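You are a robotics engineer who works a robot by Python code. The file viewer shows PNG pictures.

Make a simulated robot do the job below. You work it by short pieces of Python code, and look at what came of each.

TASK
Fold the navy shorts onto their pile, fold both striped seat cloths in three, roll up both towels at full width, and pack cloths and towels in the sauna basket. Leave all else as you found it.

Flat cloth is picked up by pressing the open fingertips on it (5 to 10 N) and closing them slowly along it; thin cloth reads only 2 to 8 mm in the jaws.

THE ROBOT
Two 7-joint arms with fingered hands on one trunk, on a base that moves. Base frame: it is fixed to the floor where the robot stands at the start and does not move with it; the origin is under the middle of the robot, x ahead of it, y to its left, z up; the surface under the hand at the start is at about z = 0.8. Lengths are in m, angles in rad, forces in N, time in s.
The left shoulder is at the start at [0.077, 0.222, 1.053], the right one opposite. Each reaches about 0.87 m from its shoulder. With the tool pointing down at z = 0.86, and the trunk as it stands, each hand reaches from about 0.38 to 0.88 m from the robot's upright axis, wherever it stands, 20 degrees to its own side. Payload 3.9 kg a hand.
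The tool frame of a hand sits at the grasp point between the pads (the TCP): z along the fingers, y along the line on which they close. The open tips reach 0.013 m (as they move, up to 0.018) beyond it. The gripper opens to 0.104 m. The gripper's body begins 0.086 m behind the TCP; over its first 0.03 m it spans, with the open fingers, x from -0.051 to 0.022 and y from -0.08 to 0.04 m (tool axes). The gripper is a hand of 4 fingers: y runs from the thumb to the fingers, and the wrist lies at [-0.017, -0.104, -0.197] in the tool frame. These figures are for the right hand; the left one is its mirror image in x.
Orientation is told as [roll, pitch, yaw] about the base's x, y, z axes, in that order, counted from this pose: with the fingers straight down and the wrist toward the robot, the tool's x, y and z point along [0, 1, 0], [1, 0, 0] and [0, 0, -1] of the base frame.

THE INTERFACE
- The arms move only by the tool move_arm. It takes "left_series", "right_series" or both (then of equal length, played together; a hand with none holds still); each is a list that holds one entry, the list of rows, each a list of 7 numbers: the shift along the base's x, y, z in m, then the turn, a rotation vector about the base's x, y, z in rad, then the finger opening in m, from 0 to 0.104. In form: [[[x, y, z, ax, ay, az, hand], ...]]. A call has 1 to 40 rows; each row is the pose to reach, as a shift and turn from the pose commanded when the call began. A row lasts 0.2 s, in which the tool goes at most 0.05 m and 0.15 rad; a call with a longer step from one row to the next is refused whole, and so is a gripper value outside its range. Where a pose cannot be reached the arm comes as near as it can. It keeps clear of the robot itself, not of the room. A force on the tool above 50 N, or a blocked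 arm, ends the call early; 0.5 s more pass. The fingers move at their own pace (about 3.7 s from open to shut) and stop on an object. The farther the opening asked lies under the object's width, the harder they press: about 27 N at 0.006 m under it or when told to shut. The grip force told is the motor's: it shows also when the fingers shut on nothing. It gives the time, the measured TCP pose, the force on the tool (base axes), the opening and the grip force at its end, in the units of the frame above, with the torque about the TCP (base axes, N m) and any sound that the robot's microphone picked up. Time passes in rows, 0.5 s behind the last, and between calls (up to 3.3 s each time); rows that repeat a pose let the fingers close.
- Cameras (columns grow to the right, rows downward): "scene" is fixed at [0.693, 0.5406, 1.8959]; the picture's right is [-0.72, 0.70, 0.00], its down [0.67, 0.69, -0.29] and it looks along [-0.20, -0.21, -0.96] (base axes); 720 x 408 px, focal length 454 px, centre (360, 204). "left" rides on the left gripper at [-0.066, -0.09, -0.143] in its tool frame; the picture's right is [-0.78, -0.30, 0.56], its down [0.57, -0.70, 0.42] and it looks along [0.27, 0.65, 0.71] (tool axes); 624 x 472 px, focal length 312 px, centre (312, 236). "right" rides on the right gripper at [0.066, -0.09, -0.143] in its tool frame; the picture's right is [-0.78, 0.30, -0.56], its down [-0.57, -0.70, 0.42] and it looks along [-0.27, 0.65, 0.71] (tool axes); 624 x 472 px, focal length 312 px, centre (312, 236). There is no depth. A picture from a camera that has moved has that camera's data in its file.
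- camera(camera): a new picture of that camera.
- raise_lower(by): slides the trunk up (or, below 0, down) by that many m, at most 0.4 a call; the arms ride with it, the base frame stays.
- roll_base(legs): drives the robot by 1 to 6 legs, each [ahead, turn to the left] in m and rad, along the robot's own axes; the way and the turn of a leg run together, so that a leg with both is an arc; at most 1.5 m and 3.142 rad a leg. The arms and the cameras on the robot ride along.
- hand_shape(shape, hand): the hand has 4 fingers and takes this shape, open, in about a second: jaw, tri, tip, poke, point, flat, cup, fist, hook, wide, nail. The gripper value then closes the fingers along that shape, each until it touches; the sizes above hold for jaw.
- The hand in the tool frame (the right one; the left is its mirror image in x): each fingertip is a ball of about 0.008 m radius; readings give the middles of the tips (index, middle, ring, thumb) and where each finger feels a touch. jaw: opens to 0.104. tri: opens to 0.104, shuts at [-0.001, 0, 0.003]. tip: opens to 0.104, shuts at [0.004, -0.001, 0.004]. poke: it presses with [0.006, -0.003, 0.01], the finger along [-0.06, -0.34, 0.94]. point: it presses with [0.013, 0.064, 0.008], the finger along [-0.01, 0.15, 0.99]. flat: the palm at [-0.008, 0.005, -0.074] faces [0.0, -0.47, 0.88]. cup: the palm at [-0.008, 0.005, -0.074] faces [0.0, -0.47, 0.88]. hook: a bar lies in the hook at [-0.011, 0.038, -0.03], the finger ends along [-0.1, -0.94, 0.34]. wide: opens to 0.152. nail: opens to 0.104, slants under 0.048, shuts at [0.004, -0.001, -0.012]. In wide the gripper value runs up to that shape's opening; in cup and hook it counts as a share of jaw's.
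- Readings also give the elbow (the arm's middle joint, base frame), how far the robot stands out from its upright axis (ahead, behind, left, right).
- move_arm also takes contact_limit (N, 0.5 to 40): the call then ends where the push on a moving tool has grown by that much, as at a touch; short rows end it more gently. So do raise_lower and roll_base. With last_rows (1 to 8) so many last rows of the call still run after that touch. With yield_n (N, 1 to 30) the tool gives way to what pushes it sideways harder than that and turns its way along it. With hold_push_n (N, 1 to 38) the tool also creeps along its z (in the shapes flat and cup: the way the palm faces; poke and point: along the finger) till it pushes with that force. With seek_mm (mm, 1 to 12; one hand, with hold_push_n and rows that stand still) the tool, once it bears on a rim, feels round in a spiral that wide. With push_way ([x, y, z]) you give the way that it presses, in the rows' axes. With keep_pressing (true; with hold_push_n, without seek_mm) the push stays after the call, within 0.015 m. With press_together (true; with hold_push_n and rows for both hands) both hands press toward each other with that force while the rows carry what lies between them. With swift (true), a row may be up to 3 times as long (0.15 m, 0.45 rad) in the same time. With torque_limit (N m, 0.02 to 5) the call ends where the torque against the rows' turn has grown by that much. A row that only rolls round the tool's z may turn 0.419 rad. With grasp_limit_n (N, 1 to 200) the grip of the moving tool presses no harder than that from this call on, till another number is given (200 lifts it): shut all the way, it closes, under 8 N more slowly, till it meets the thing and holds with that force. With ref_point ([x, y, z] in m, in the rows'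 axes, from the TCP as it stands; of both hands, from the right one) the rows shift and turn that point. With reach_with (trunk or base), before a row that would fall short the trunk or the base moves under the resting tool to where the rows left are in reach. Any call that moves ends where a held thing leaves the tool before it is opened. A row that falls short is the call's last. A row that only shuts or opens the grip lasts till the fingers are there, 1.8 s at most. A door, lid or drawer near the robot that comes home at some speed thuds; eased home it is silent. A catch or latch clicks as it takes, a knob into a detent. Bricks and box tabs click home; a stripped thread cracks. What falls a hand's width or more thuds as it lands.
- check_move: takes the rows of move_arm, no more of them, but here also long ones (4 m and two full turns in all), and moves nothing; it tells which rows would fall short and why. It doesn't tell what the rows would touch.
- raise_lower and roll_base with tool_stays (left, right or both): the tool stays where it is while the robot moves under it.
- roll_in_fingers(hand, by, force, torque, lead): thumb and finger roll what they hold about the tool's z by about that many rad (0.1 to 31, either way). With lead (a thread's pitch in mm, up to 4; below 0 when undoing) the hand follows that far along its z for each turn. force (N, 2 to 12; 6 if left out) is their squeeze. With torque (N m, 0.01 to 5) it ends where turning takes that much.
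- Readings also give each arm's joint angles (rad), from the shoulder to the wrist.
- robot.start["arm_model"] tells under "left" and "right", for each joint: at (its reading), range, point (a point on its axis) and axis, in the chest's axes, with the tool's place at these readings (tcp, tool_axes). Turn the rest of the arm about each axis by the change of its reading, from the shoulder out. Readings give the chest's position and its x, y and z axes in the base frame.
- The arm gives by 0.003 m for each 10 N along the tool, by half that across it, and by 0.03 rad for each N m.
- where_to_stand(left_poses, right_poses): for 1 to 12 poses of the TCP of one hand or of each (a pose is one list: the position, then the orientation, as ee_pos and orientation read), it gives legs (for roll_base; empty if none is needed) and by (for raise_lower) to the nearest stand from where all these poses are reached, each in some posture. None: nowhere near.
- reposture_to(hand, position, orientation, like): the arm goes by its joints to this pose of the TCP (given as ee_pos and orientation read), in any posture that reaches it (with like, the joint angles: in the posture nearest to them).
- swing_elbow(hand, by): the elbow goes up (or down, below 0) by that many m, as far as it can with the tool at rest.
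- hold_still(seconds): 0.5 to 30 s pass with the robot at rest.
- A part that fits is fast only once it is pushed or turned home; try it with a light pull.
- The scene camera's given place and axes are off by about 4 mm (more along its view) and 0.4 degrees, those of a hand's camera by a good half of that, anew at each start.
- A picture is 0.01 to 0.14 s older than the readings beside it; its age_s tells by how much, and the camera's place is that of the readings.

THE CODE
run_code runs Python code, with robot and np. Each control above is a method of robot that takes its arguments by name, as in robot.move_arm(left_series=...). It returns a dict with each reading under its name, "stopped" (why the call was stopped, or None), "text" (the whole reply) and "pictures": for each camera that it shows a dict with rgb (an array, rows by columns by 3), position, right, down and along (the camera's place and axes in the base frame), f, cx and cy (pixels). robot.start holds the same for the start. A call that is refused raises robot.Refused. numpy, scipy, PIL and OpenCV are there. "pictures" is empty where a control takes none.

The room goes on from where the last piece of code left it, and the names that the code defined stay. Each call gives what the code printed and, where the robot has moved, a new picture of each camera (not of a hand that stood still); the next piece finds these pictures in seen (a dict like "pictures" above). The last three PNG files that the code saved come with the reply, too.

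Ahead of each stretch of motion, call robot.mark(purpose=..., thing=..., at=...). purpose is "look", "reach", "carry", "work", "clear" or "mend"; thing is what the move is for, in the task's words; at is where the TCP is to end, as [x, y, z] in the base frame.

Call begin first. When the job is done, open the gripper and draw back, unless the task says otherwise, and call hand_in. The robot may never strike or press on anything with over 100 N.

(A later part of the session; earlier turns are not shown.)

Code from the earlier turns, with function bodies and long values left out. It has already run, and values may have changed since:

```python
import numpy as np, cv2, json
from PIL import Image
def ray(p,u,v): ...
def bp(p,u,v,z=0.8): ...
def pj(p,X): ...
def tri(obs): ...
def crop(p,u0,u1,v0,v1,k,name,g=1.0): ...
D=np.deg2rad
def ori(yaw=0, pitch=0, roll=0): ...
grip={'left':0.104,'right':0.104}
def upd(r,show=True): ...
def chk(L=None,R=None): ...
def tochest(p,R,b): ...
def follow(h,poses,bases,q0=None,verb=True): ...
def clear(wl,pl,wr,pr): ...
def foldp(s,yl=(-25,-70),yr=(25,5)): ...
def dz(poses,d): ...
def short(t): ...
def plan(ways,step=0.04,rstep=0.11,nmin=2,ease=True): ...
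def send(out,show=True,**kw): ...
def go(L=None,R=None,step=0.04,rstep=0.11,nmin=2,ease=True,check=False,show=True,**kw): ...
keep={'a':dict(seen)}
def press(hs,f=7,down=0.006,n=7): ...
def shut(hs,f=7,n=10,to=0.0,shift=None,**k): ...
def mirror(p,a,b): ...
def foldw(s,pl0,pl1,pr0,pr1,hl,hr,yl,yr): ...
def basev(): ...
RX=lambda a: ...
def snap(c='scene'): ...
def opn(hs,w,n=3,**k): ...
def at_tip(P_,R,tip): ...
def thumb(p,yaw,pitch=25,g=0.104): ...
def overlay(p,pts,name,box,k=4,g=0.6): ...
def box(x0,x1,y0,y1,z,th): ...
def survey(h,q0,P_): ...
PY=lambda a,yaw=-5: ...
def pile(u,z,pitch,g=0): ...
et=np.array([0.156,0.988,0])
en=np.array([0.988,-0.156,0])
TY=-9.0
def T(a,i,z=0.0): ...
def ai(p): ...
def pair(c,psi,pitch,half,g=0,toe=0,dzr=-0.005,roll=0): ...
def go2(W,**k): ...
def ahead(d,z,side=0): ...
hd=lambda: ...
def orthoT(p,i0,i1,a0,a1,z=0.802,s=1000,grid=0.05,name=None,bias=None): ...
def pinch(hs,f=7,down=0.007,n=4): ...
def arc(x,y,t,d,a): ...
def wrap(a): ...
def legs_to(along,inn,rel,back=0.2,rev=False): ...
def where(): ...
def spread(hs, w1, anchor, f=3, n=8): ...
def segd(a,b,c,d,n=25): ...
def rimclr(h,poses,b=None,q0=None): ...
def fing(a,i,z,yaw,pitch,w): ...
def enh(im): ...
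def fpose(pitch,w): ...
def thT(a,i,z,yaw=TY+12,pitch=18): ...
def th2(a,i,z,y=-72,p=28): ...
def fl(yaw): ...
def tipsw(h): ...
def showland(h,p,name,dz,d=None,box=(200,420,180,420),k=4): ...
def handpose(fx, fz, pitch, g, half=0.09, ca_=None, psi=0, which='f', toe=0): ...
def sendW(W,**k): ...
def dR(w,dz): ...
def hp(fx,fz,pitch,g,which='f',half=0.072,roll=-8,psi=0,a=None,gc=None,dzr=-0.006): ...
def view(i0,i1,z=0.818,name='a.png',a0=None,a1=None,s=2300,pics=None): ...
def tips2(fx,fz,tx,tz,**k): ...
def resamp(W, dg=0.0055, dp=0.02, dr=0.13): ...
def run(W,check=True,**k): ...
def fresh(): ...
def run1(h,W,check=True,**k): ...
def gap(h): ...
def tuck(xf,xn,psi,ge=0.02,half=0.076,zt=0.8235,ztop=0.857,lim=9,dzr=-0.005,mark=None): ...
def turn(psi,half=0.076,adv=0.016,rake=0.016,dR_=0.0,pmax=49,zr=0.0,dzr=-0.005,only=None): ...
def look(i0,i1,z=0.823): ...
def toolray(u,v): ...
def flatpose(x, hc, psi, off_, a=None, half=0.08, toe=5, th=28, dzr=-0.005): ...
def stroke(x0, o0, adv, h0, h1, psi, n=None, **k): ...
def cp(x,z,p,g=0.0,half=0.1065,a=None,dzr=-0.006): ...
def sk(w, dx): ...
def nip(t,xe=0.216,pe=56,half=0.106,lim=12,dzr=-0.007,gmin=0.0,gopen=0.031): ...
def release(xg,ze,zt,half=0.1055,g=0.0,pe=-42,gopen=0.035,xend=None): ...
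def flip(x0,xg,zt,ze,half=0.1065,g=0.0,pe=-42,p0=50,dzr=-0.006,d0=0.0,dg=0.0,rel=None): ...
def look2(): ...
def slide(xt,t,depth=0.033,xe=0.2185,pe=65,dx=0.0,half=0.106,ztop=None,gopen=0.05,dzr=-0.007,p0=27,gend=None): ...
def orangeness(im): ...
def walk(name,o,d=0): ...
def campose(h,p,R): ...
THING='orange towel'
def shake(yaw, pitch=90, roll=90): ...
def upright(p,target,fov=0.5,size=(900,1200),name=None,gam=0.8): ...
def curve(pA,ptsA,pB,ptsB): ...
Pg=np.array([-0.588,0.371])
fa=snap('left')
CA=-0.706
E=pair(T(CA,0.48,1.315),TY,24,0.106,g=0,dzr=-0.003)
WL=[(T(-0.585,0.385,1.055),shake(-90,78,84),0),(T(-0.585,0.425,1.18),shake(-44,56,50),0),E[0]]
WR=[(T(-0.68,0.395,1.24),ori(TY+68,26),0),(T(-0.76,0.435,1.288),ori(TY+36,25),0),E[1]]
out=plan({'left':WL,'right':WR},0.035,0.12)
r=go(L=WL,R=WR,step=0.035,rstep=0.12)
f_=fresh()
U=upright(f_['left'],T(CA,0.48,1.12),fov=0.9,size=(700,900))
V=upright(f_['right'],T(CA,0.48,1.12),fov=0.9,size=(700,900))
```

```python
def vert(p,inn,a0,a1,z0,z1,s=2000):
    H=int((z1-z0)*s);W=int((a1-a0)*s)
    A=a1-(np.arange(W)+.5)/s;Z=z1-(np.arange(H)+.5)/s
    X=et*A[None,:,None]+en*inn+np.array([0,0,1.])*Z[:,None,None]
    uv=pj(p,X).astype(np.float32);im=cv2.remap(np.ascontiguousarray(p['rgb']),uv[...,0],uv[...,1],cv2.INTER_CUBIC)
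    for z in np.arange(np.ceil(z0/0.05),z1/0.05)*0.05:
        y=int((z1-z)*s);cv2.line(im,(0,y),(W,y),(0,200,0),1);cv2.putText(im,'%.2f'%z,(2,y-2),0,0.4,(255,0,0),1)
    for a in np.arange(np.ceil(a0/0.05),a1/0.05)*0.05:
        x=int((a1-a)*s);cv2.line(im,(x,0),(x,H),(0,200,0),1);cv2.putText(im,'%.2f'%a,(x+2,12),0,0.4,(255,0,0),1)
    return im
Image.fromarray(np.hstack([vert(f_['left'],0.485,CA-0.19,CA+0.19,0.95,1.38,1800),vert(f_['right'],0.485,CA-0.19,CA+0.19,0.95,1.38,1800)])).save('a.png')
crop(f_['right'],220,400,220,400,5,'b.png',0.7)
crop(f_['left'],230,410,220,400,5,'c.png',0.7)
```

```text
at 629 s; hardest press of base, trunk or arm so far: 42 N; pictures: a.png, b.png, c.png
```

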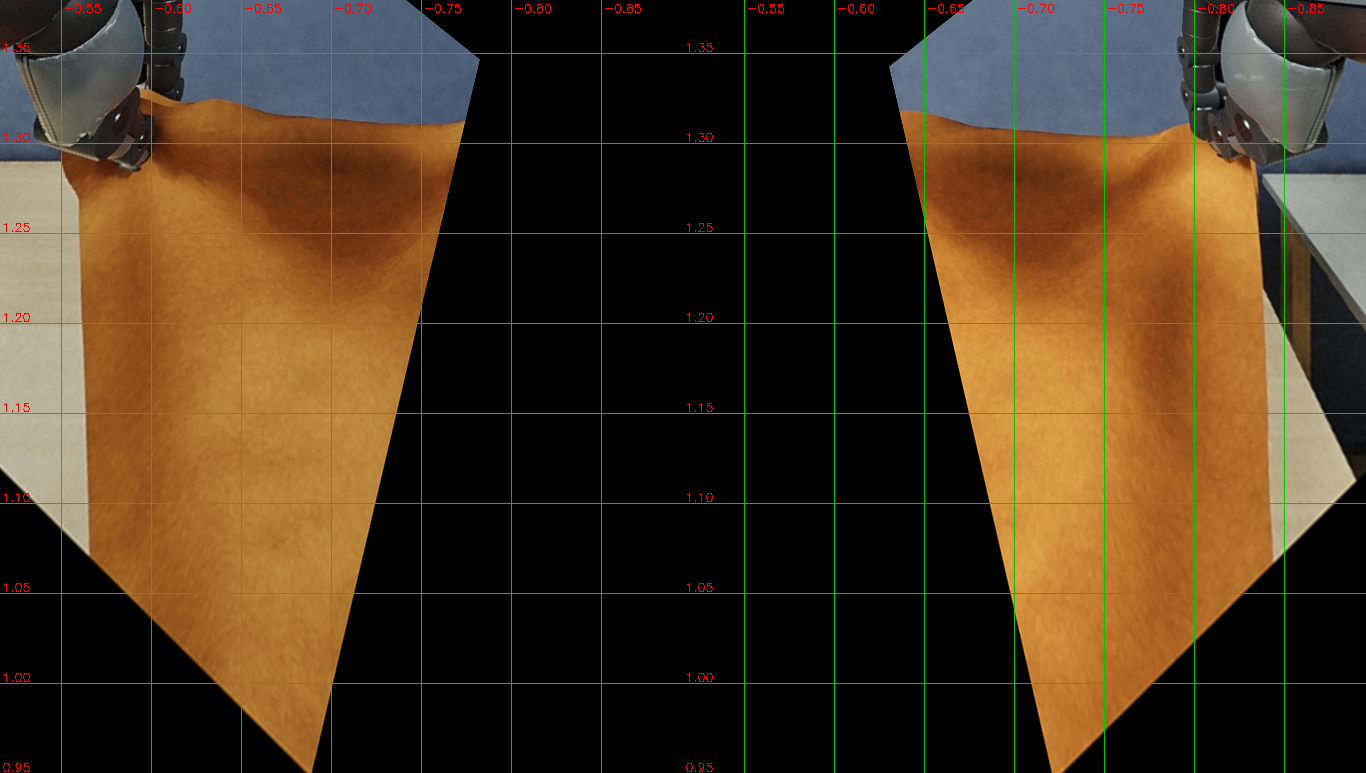

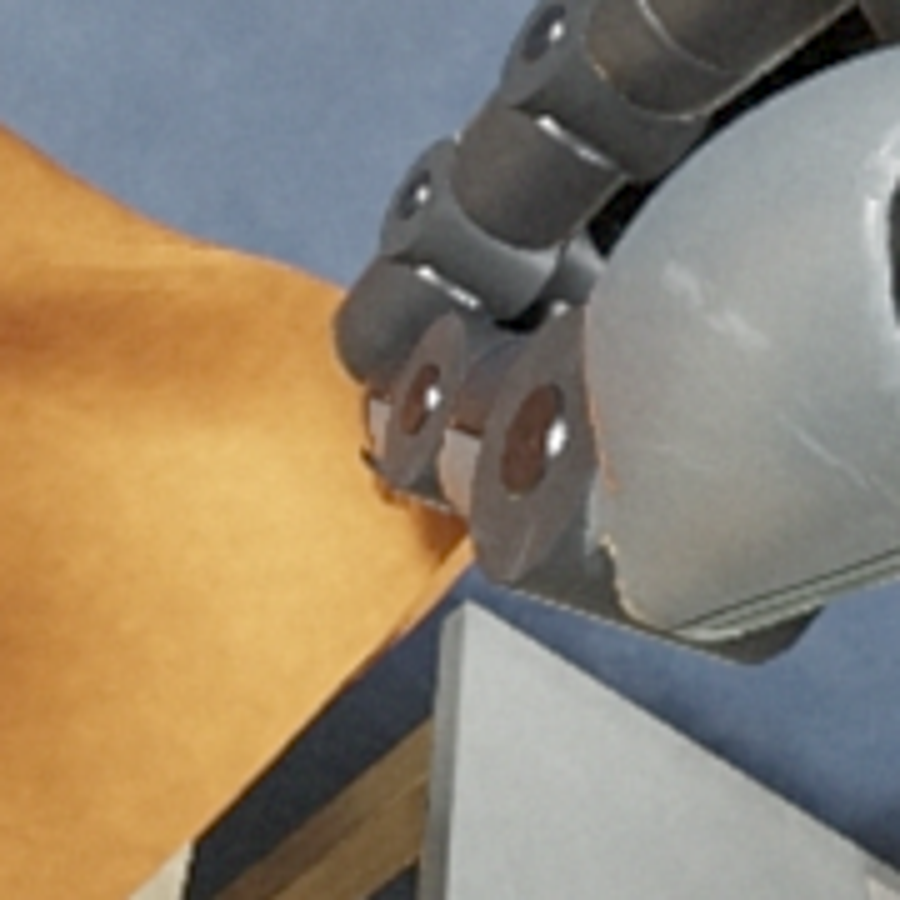

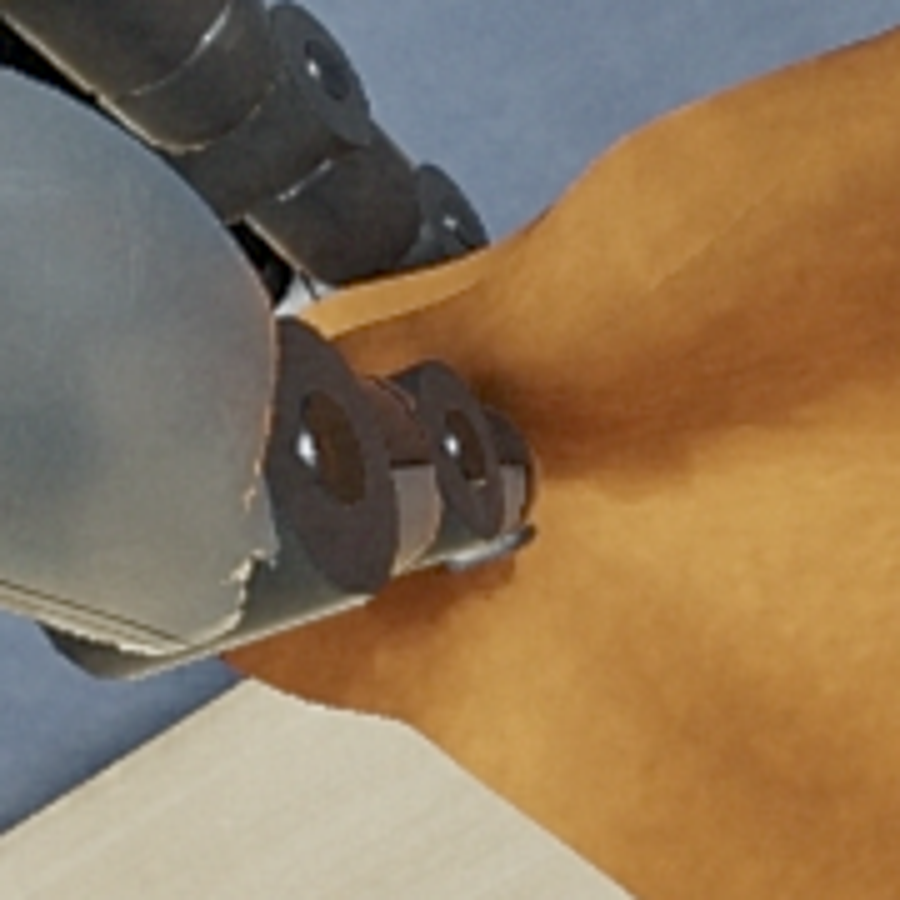

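```python
def dp_(x,z,p,half=0.110,dzr=-0.005): return pair(T(CA,x,z),TY,p,half,g=0,dzr=dzr)
Wd=[dp_(0.59,1.30,42,0.108),dp_(0.672,1.285,55),dp_(0.668,1.255,56),dp_(0.62,1.19,56),dp_(0.50,1.06,55),dp_(0.36,0.925,53),dp_(0.27,0.85,51),dp_(0.2185,0.817,50)]
ex=[cp(0.182,0.835,46),cp(0.244,0.85,-20),cp(0.274,0.829,-42),hp(0.2165,0.83,67,0.03,half=0.106,roll=0),cp(0.189,0.83,50),cp(0.30,0.838,-48)]
for i,h in enumerate(('left','right')):
    o=follow(h,[w[i] for w in Wd+ex],basev())
go2(Wd,check='only',step=0.04)
print(short(chk([w[0] for w in Wd+ex],[w[1] for w in Wd+ex])))
```

```text
l [ 0.49  -0.683  1.3  ] err 0.000 [ 1.75  0.88 -1.3   1.32  0.68 -0.9   1.18] elb [ 0.06 -0.39  1.25] wr [ 0.29 -0.63  1.38]
l [ 0.571 -0.694  1.285] err 0.000 [ 1.66  0.65 -1.34  0.87  0.25 -0.57  1.43] elb [ 0.08 -0.45  1.21] wr [ 0.36 -0.64  1.31]
l [ 0.567 -0.693  1.255] err 0.000 [ 1.59  0.68 -1.32  0.95  0.11 -0.59  1.54] elb [ 0.08 -0.43  1.19] wr [ 0.35 -0.64  1.28]
l [ 0.52  -0.686  1.19 ] err 0.000 [ 1.43  0.84 -1.29  1.31 -0.07 -0.76  1.68] elb [ 0.08 -0.38  1.16] wr [ 0.3  -0.63  1.21]
l [ 0.401 -0.667  1.06 ] err 0.000 [ 1.13  1.04 -1.32  1.82 -0.35 -1.05  1.86] elb [ 0.04 -0.3   1.11] wr [ 0.19 -0.62  1.09]
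l [ 0.263 -0.645  0.925] err 0.000 [ 0.83  1.09 -1.48  2.09 -0.7  -1.32  1.99] elb [-0.01 -0.27  1.05] wr [ 0.05 -0.59  0.96]
l [ 0.174 -0.631  0.85 ] err 0.000 [ 0.65  1.05 -1.62  2.12 -0.92 -1.47  2.05] elb [-0.04 -0.26  1.02] wr [-0.04 -0.58  0.89]
l [ 0.123 -0.623  0.817] err 0.000 [ 0.57  1.02 -1.7   2.12 -1.04 -1.55  2.07] elb [-0.05 -0.26  1.  ] wr [-0.09 -0.57  0.86]
l [ 0.086 -0.621  0.835] err 0.000 [ 0.53  1.06 -1.73  2.27 -1.02 -1.6   1.98] elb [-0.06 -0.25  1.  ] wr [-0.12 -0.57  0.9 ]
l [ 0.148 -0.63   0.85 ] err 0.000 [ 0.72  0.98 -0.94  2.26  0.87 -1.59  1.28] elb [-0.01 -0.28  1.03] wr [ 0.12 -0.61  1.07]
l [ 0.177 -0.635  0.829] err 0.000 [ 0.88  0.8  -0.93  1.82  1.25 -1.71  1.07] elb [ 0.03 -0.34  1.03] wr [ 0.23 -0.63  1.04]
l [ 0.108 -0.625  0.81 ] err 0.000 [ 0.2   0.88 -1.39  1.86 -1.53 -1.48  2.15] elb [-0.13 -0.26  0.94] wr [-0.11 -0.57  0.79]
l [ 0.093 -0.622  0.83 ] err 0.000 [ 0.15  0.99 -1.36  2.18 -1.24 -1.37  1.91] elb [-0.14 -0.24  0.96] wr [-0.12 -0.57  0.88]
l [ 0.203 -0.639  0.838] err 0.000 [ 0.89  0.64 -0.82  1.58  1.23 -1.85  0.95] elb [ 0.04 -0.38  1.01] wr [ 0.28 -0.63  1.05]
r [ 0.456 -0.896  1.295] err 0.000 [ 1.67  0.84 -1.16  1.3   0.61 -0.94  1.11] elb [-0.03 -1.04  1.23] wr [ 0.25 -0.88  1.37]
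r [ 0.537 -0.911  1.28 ] err 0.000 [ 1.61  0.61 -1.21  0.85  0.2  -0.58  1.35] elb [-0.   -0.99  1.2 ] wr [ 0.32 -0.89  1.31]
r [ 0.533 -0.91   1.25 ] err 0.000 [ 1.53  0.64 -1.19  0.93  0.06 -0.59  1.46] elb [-0.   -1.    1.18] wr [ 0.31 -0.89  1.27]
r [ 0.485 -0.903  1.185] err 0.000 [ 1.35  0.79 -1.16  1.29 -0.11 -0.76  1.59] elb [-0.03 -1.05  1.14] wr [ 0.26 -0.88  1.21]
r [ 0.367 -0.884  1.055] err 0.000 [ 1.01  0.97 -1.18  1.8  -0.39 -1.02  1.76] elb [-0.1  -1.11  1.08] wr [ 0.15 -0.87  1.08]
r [ 0.228 -0.862  0.92 ] err 0.000 [ 0.68  1.04 -1.33  2.06 -0.76 -1.26  1.92] elb [-0.16 -1.13  1.02] wr [ 0.01 -0.84  0.95]
r [ 0.139 -0.848  0.845] err 0.000 [ 0.51  1.02 -1.47  2.1  -0.99 -1.39  1.99] elb [-0.2  -1.13  0.99] wr [-0.08 -0.83  0.89]
r [ 0.089 -0.84   0.812] err 0.000 [ 0.42  1.01 -1.55  2.09 -1.1  -1.46  2.03] elb [-0.22 -1.13  0.98] wr [-0.13 -0.82  0.86]
r [ 0.053 -0.831  0.829] err 0.000 [ 0.38  1.04 -1.58  2.24 -1.09 -1.5   1.94] elb [-0.24 -1.14  0.98] wr [-0.16 -0.81  0.89]
r [ 0.114 -0.841  0.844] err 0.000 [ 0.61  0.86 -0.84  2.23  0.78 -1.68  1.2 ] elb [-0.15 -1.11  0.99] wr [ 0.08 -0.85  1.06]
r [ 0.144 -0.845  0.823] err 0.000 [ 0.79  0.7  -0.83  1.79  1.14 -1.79  1.02] elb [-0.09 -1.07  1.  ] wr [ 0.19 -0.87  1.04]
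r [ 0.075 -0.834  0.804] err 0.000 [ 0.1   0.84 -1.28  1.84 -1.61 -1.39  2.16] elb [-0.29 -1.09  0.93] wr [-0.15 -0.82  0.79]
r [ 0.06  -0.832  0.824] err 0.000 [ 0.03  0.94 -1.23  2.15 -1.3  -1.27  1.89] elb [-0.31 -1.11  0.95] wr [-0.16 -0.81  0.87]
r [ 0.17  -0.85   0.832] err 0.000 [ 0.86  0.58 -0.77  1.56  1.16 -1.89  0.92] elb [-0.07 -1.04  1.  ] wr [ 0.24 -0.88  1.04]
CHECK 25 every row is in reach
every row is in reach
at 632 s; hardest press of base, trunk or arm so far: 42 N; pictures: scene
```

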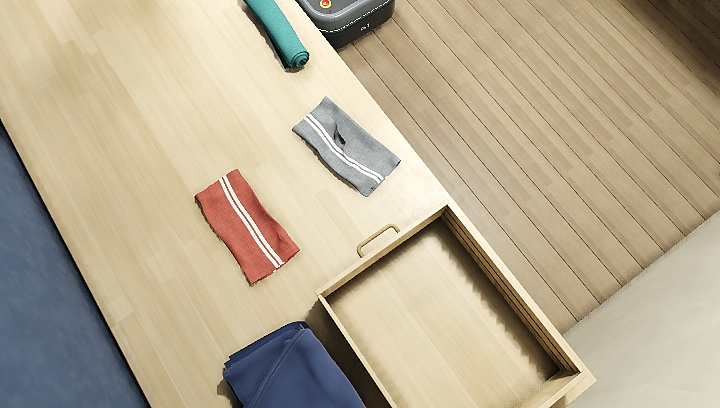

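```python
Wd=[dp_(0.59,1.30,42,0.108),dp_(0.674,1.287,55),dp_(0.670,1.258,56),dp_(0.62,1.19,56),dp_(0.50,1.06,55),dp_(0.36,0.925,53),dp_(0.275,0.853,50),dp_(0.222,0.822,47)]
robot.mark(purpose='work',thing=THING,at=Wd[-1][0][0].tolist())
r=go2(Wd,step=0.032)
f_=fresh();keep['o7']=f_;where()
view(0.16,0.80,z=0.805,s=900,pics={'left':f_['left'],'right':f_['right']},name='a.png')
Image.fromarray(np.hstack([f_['left']['rgb'][170:472,200:624],f_['right']['rgb'][170:472,0:424]])).resize((1696,604),Image.BICUBIC).save('b.png')
```

```text
t 638.3 stopped: None base [-0.3265, -0.6626, -0.161] chest z 1.1358
  left [0.1266, -0.6231, 0.8216] [ -0. -47.  -9.] F [-0.3, -2.1, -0.5] w 0.0 g 26.9
  right [0.0919, -0.8409, 0.816] [ -0. -47.  -9.] F [0.6, 1.3, -0.1] w 0.0 g 26.9
  NOTE ['left_touch: [-, -, -, [-0.0042, -0.0136, 0.0137]]']
base [-0.706 -0.219] rel -0.2 chest 1.1358 elbows [-0.259 -0.012  1.004] [-1.154 -0.035  0.984]
at 639 s; hardest press of base, trunk or arm so far: 42 N; pictures: scene, right, left, a.png, b.png
```

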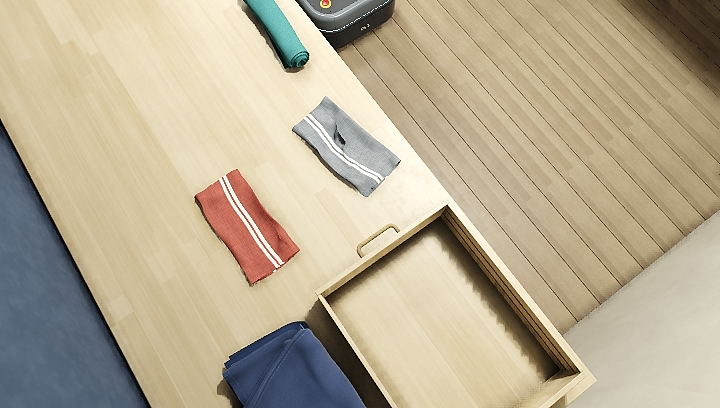

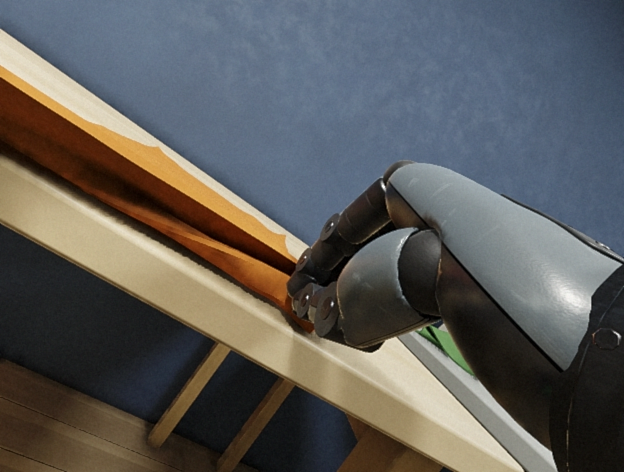

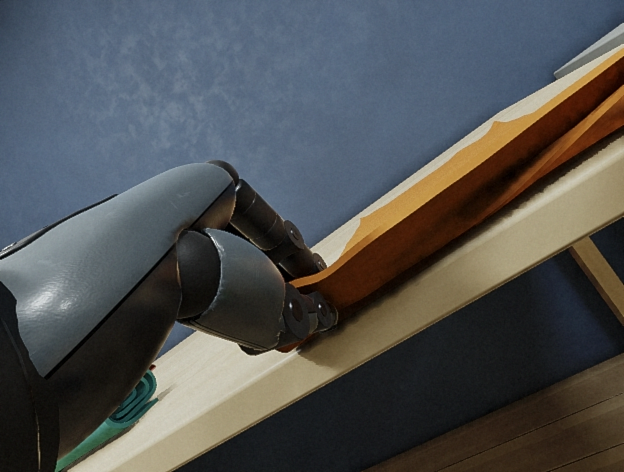

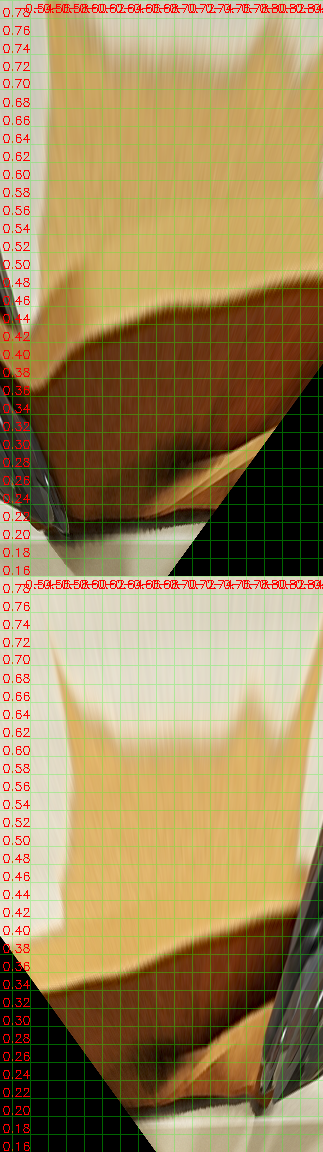

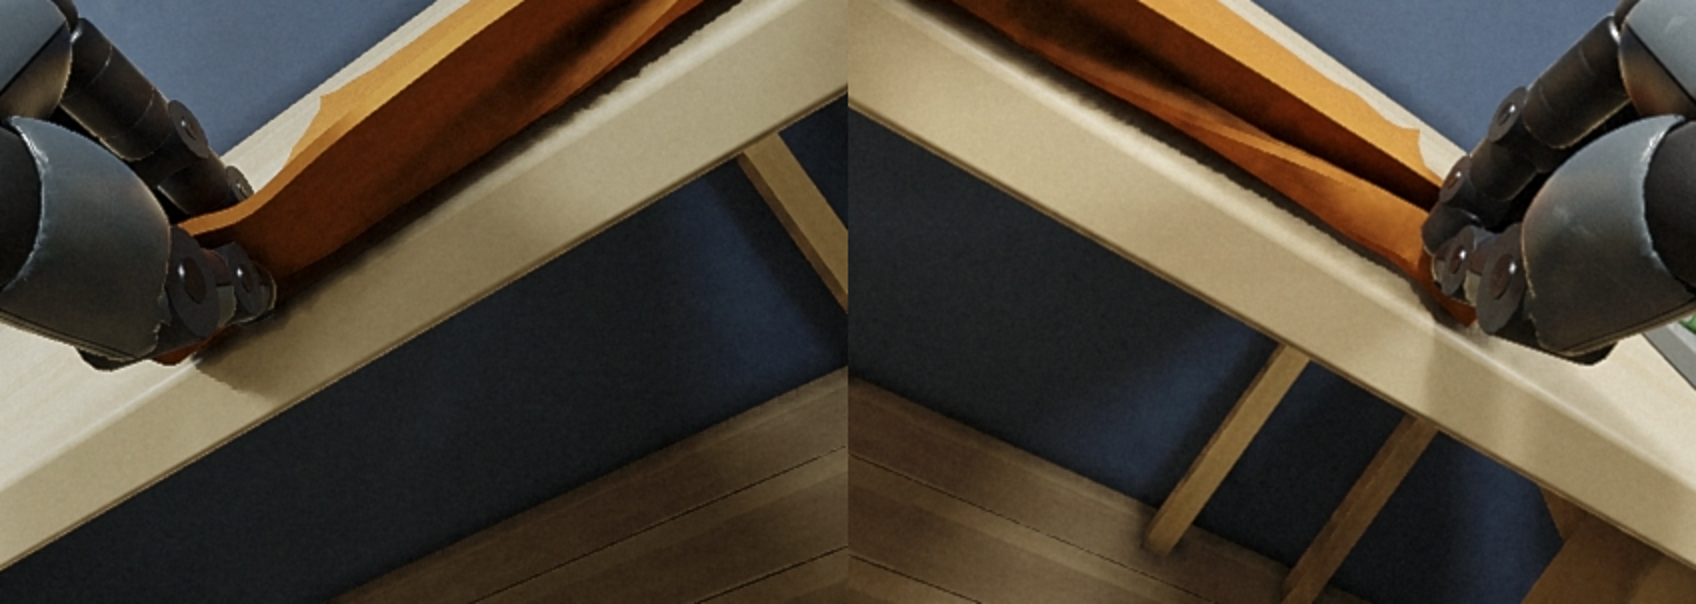

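```python
K=dict(half=0.109,roll=0,dzr=-0.007,psi=0)
W=[hp(0.227,0.832,50,0.014,**K),hp(0.226,0.846,52,0.032,**K),hp(0.226,0.858,54,0.048,**K)]
robot.mark(purpose='work',thing=THING,at=W[-1][1][0].tolist())
r=run1('right',W,dp=0.012)
f_=fresh()
Image.fromarray(np.hstack([f_['left']['rgb'][30:400,200:624],f_['right']['rgb'][30:400,0:424]])).resize((1696,740),Image.BICUBIC).save('b.png')
crop(f_['right'],0,420,130,420,4,'a.png',0.7)
print([ai(t) for t in tipsw('right')],[ai(t) for t in tipsw('left')])
```

```text
t 641.2 stopped: None base [-0.3265, -0.6626, -0.161] chest z 1.136
  left [0.1269, -0.6229, 0.8216] [ -0. -47.  -9.] F [-0.1, -1.6, -1.1] w 0.0 g 27.2
  right [0.0742, -0.8369, 0.828] [ -0. -54.  -8.] F [0.7, 0.7, -0.3] w 0.0462 g 0.0
[array([-0.805,  0.225,  0.851]), array([-0.826,  0.226,  0.852]), array([-0.847,  0.223,  0.854]), array([-0.815,  0.187,  0.801])] [array([-0.603,  0.23 ,  0.823]), array([-0.585,  0.229,  0.82 ]), array([-0.567,  0.223,  0.821]), array([-0.595,  0.218,  0.812])]
at 641 s; hardest press of base, trunk or arm so far: 42 N; pictures: scene, right, b.png, a.png
```

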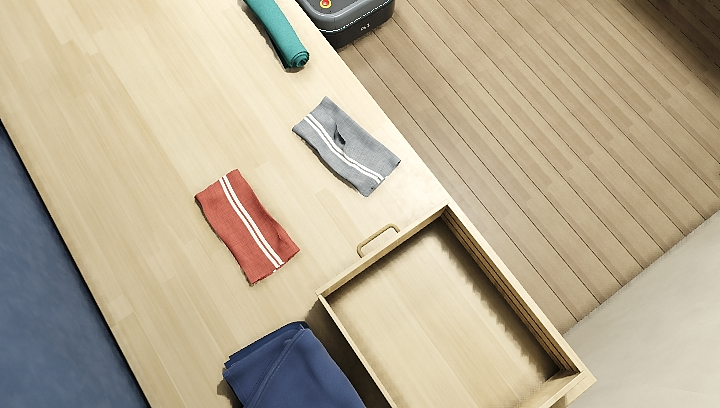

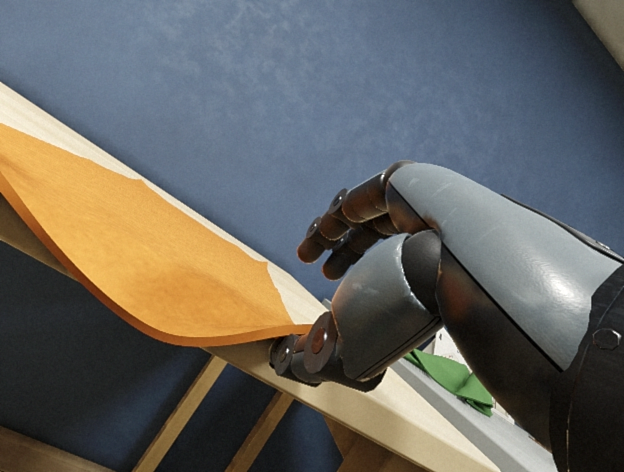

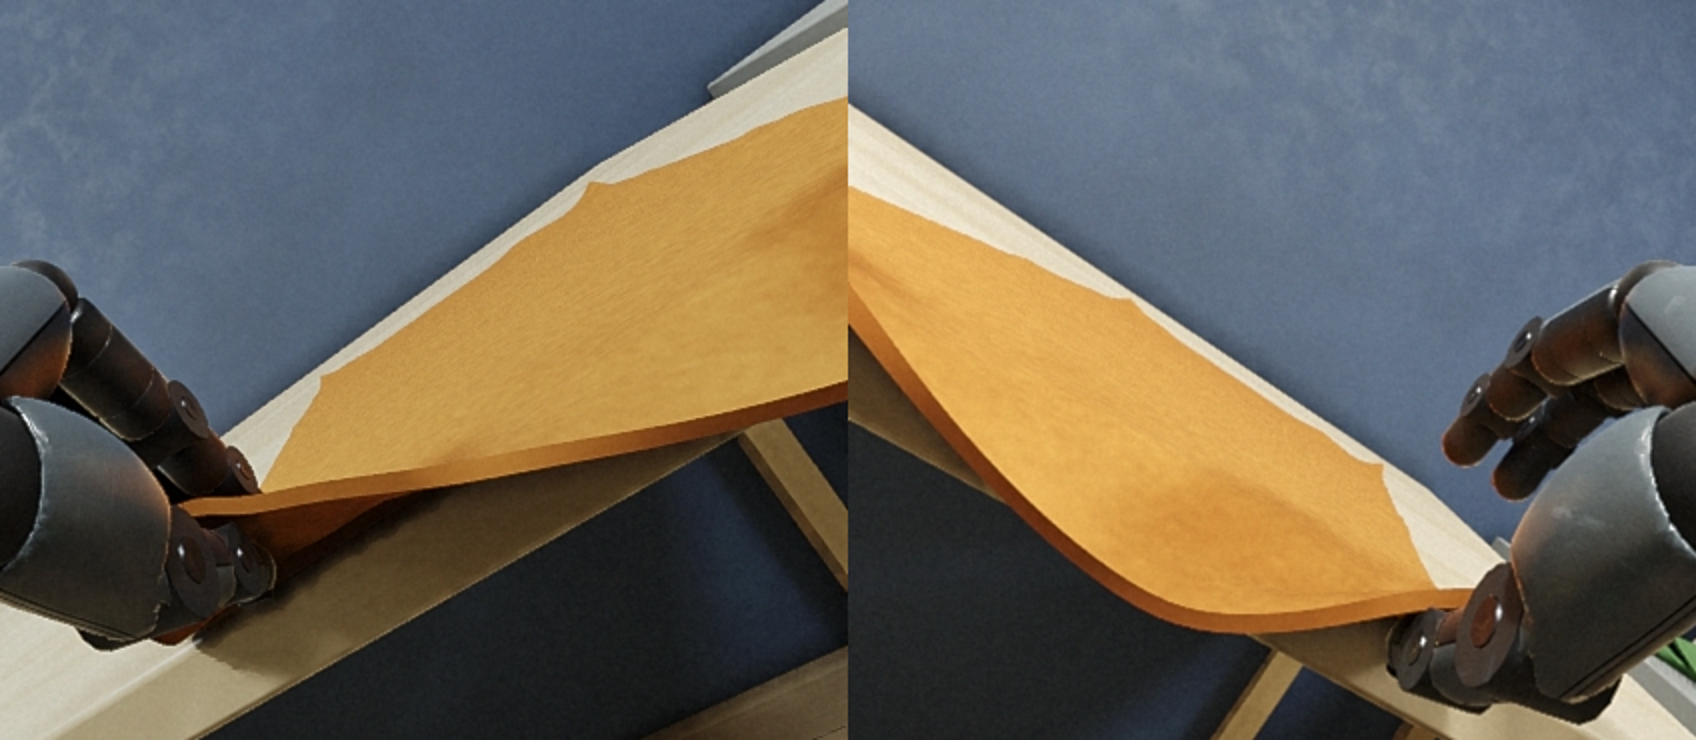

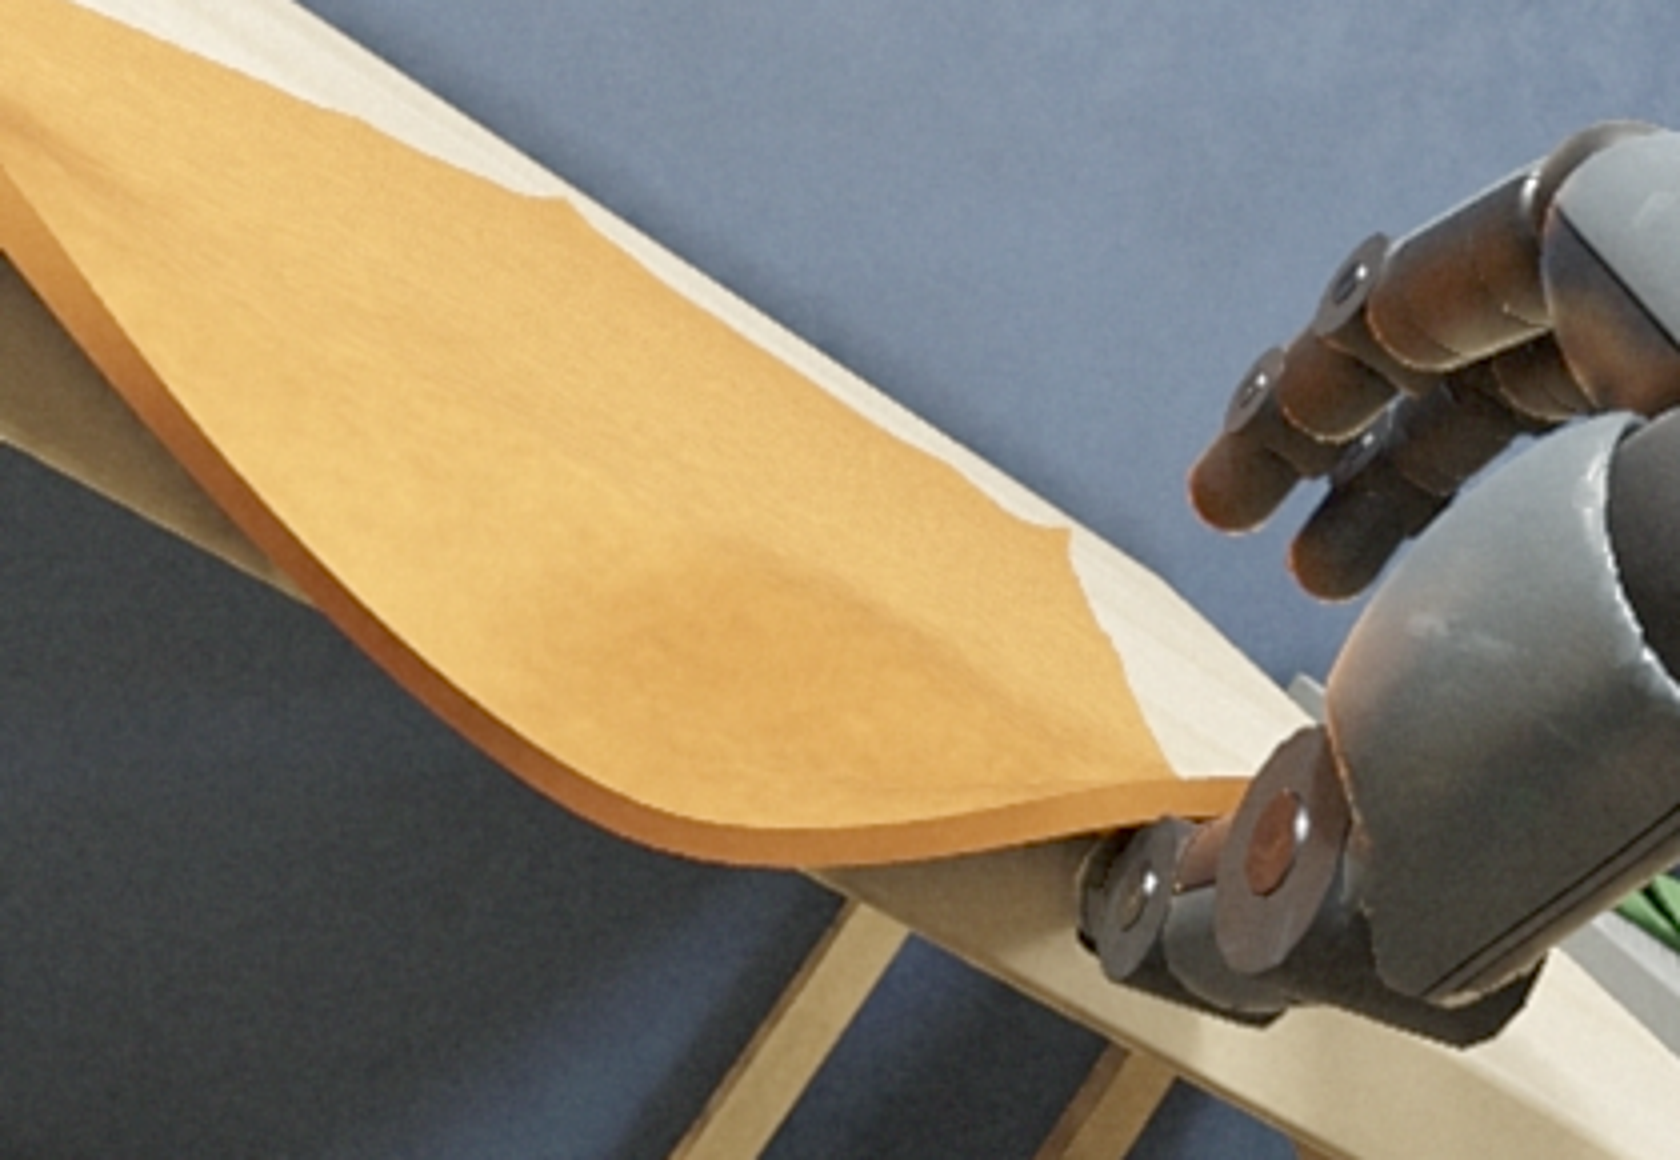

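```python
l,rr=f_['left'],f_['right']
def onal(p,u,v,a):
    o,d=ray(p,u,v);return o+d*(a-o@et)/(d@et)
print('cams',ai(l['position']),ai(rr['position']))
for a in(-0.80,-0.81,-0.82):print('right hem',ai(onal(rr,1170/4,130+778/4,a)),ai(onal(rr,1245/4,130+780/4,a)))
for a in(-0.595,-0.605):print('left hem',ai(onal(l,200+190/2,30+498/2,a)),ai(onal(l,200+240/2,30+497/2,a)))
for nm,a,b in(('FL',(200+322/2,30+376/2),(565/4,130+198/4)),('FR',(200+592/2,30+182/2),(1068/4,130+528/4))):
    X,e=tri([(l,*a),(rr,*b)]);print(nm,ai(X),e)
print('left edge',[ai(bp(l,200+u/2,30+v/2,0.8105)) for u,v in((264,488),(285,443),(305,412),(320,390))])
print('right edge',[ai(bp(rr,u/4,130+v/4,0.8035)) for u,v in((1178,775),(1140,705),(1112,640),(1085,590))])
A=[(200+u/2,30+v/2) for u,v in((450,460),(600,430),(750,400),(845,381))]
Bq=[(u/4,130+v/4) for u,v in((0,165),(120,350),(260,500),(400,645),(560,765),(700,820),(850,828),(1000,808))]
print(curve(l,A,rr,Bq))
a=orthoT(l,0.14,0.80,CA-0.2,CA+0.2,z=0.8105,s=1400,grid=0.05);b=orthoT(rr,0.14,0.80,CA-0.2,CA+0.2,z=0.8035,s=1400,grid=0.05)
Image.fromarray(np.hstack([a,b])).save('a.png')
```

```text
cams [-0.662  0.055  0.854] [-0.75   0.035  0.838]
right hem [-0.8    0.163  0.816] [-0.8    0.147  0.822]
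right hem [-0.81   0.189  0.812] [-0.81   0.169  0.819]
right hem [-0.82   0.214  0.807] [-0.82   0.191  0.816]
left hem [-0.595  0.218  0.838] [-0.595  0.253  0.826]
left hem [-0.605  0.193  0.841] [-0.605  0.224  0.83 ]
FL [-0.595  0.688  0.811] [array([2., 3.]), array([ 2.6, -3. ])]
FR [-0.871  0.644  0.816] [array([1.8, 2.8]), array([ 1.7, -2.2])]
left edge [array([-0.578,  0.339,  0.81 ]), array([-0.576,  0.447,  0.81 ]), array([-0.582,  0.548,  0.81 ]), array([-0.59 ,  0.649,  0.81 ])]
right edge [array([-0.833,  0.244,  0.804]), array([-0.836,  0.294,  0.804]), array([-0.846,  0.376,  0.804]), array([-0.854,  0.469,  0.804])]
[([-0.672, -0.369, 0.973], np.float64(0.0)), ([-1.325, 3.815, -0.503], np.float64(0.3)), ([-0.796, 0.434, 0.689], np.float64(0.0)), ([-0.776, 0.303, 0.736], np.float64(0.3))]
at 641 s; hardest press of base, trunk or arm so far: 42 N; pictures: a.png
```

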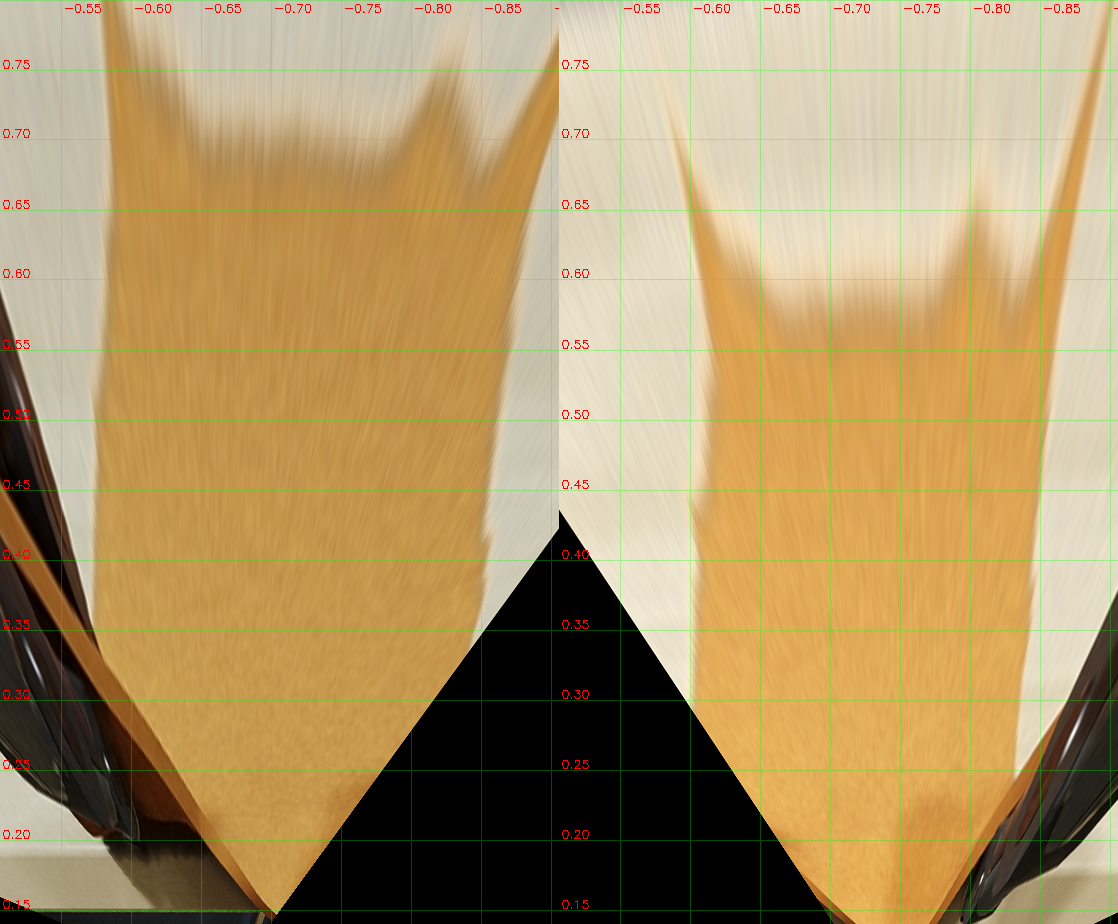

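```python
K=dict(half=0.1075,roll=0,dzr=-0.007,psi=0)
W=[hp(0.214,0.840,53,0.027,**K),hp(0.2095,0.8215,50,0.006,**K)]
W+=[tuple((a[0],a[1],0.0) for a in W[-1])]*3
robot.mark(purpose='reach',thing=THING,at=W[-1][1][0].tolist())
r=run1('right',W+[W[-1]]*8,dp=0.012,grasp_limit_n=20)
f_=fresh();print(gap('left'),gap('right'))
Image.fromarray(np.hstack([f_['left']['rgb'][30:400,200:624],f_['right']['rgb'][30:400,0:424]])).resize((1696,740),Image.BICUBIC).save('b.png')
print([ai(t) for t in tipsw('right')])
```

```text
t 644.3 stopped: None base [-0.3265, -0.6626, -0.161] chest z 1.136
  left [0.1269, -0.6229, 0.8216] [ -0. -47.  -9.] F [-0.3, -1.8, -0.9] w 0.0 g 26.6
  right [0.0697, -0.8344, 0.8087] [  0. -50. -10.] F [0.6, 0.6, -0.2] w 0.0036 g 20.3
-0.0028000000000000004 -0.00145
[array([-0.805,  0.208,  0.813]), array([-0.824,  0.206,  0.812]), array([-0.844,  0.202,  0.811]), array([-0.813,  0.195,  0.802])]
at 644 s; hardest press of base, trunk or arm so far: 42 N; pictures: scene, right, b.png
```

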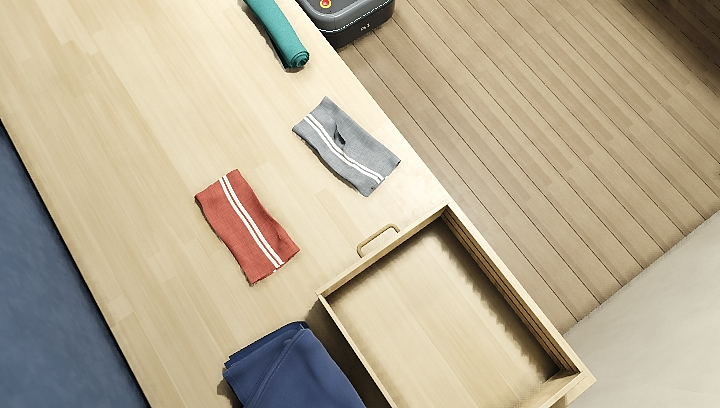

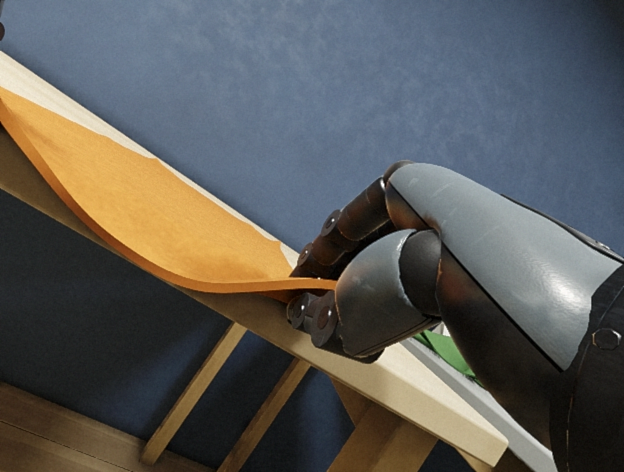

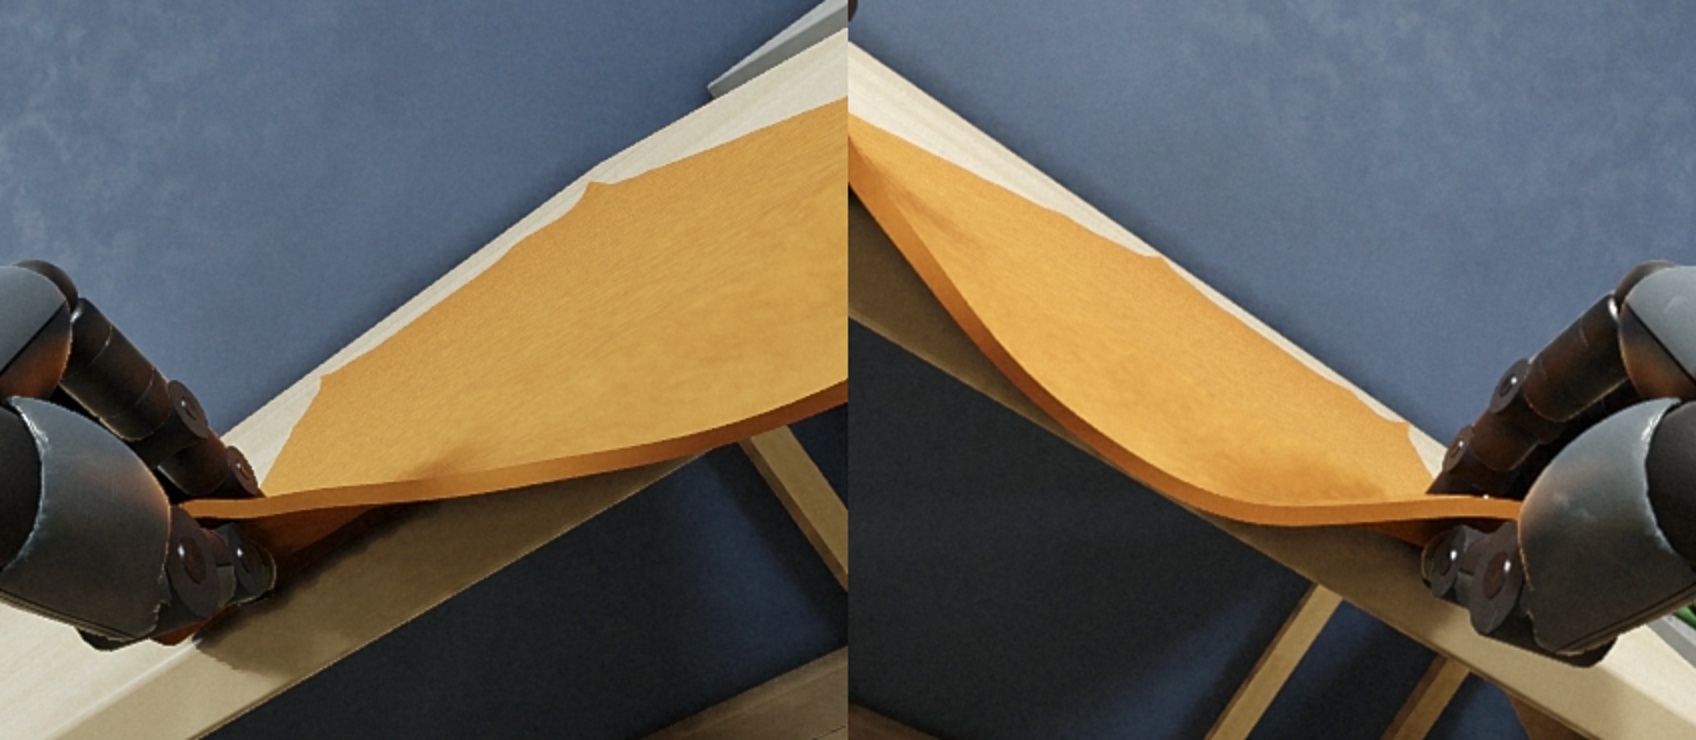

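```python
CA=-0.7045;H=0.1095
c=lambda x,z,p:cp(x,z,p,half=H)
xg,ze,pe,zt=0.276,0.829,-42,0.857
W=[sk(c(0.196,0.826,48),0.0),c(0.184,0.835,46),c(0.194,0.848,30),c(0.218,0.858,5),c(0.246,0.850,-20),c(xg,ze,pe)]
K=dict(half=H-0.001,roll=0,dzr=-0.0065,psi=0);d=0.017
tx=xg-d/2*np.cos(D(pe))+0.001;tz=ze+d/2*np.sin(D(-pe))-0.001;fx=xg+d/2*np.cos(D(pe))-0.004
W+=[tips2(fx+0.012,0.8205,tx,tz,**K),tips2(fx+0.026,0.8215,tx,tz+0.003,**K),tips2(fx+0.027,zt-0.010,tx-0.004,zt+0.006,**K),hp(xg-0.004,zt+0.003,-4,0.04,**K)]
robot.mark(purpose='work',thing=THING,at=c(xg,ze,pe)[0][0].tolist())
r=run(W,dp=0.012,dr=0.125)
def look3():
    f_=fresh();view(0.18,0.36,z=0.816,pics={'left':f_['left'],'right':f_['right']},name='b.png',s=2800)
    a=orthoT(f_['left'],0.14,0.76,CA-0.2,CA+0.2,z=0.809,s=1400,grid=0.05);b=orthoT(f_['right'],0.14,0.76,CA-0.2,CA+0.2,z=0.803,s=1400,grid=0.05)
    Image.fromarray(np.hstack([a,b])).save('a.png');return f_
f_=look3()
```

```text
t 650.3 stopped: None base [-0.3265, -0.6626, -0.161] chest z 1.1372
  left [0.1487, -0.627, 0.866] [ 0.  4. -9.] F [-0.3, -0.2, 0.3] w 0.0395 g 0.1
  right [0.1156, -0.842, 0.8584] [ 0.  4. -9.] F [0.6, 0.9, -0.2] w 0.0393 g 0.0
at 650 s; hardest press of base, trunk or arm so far: 42 N; pictures: scene, right, left, b.png, a.png
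```

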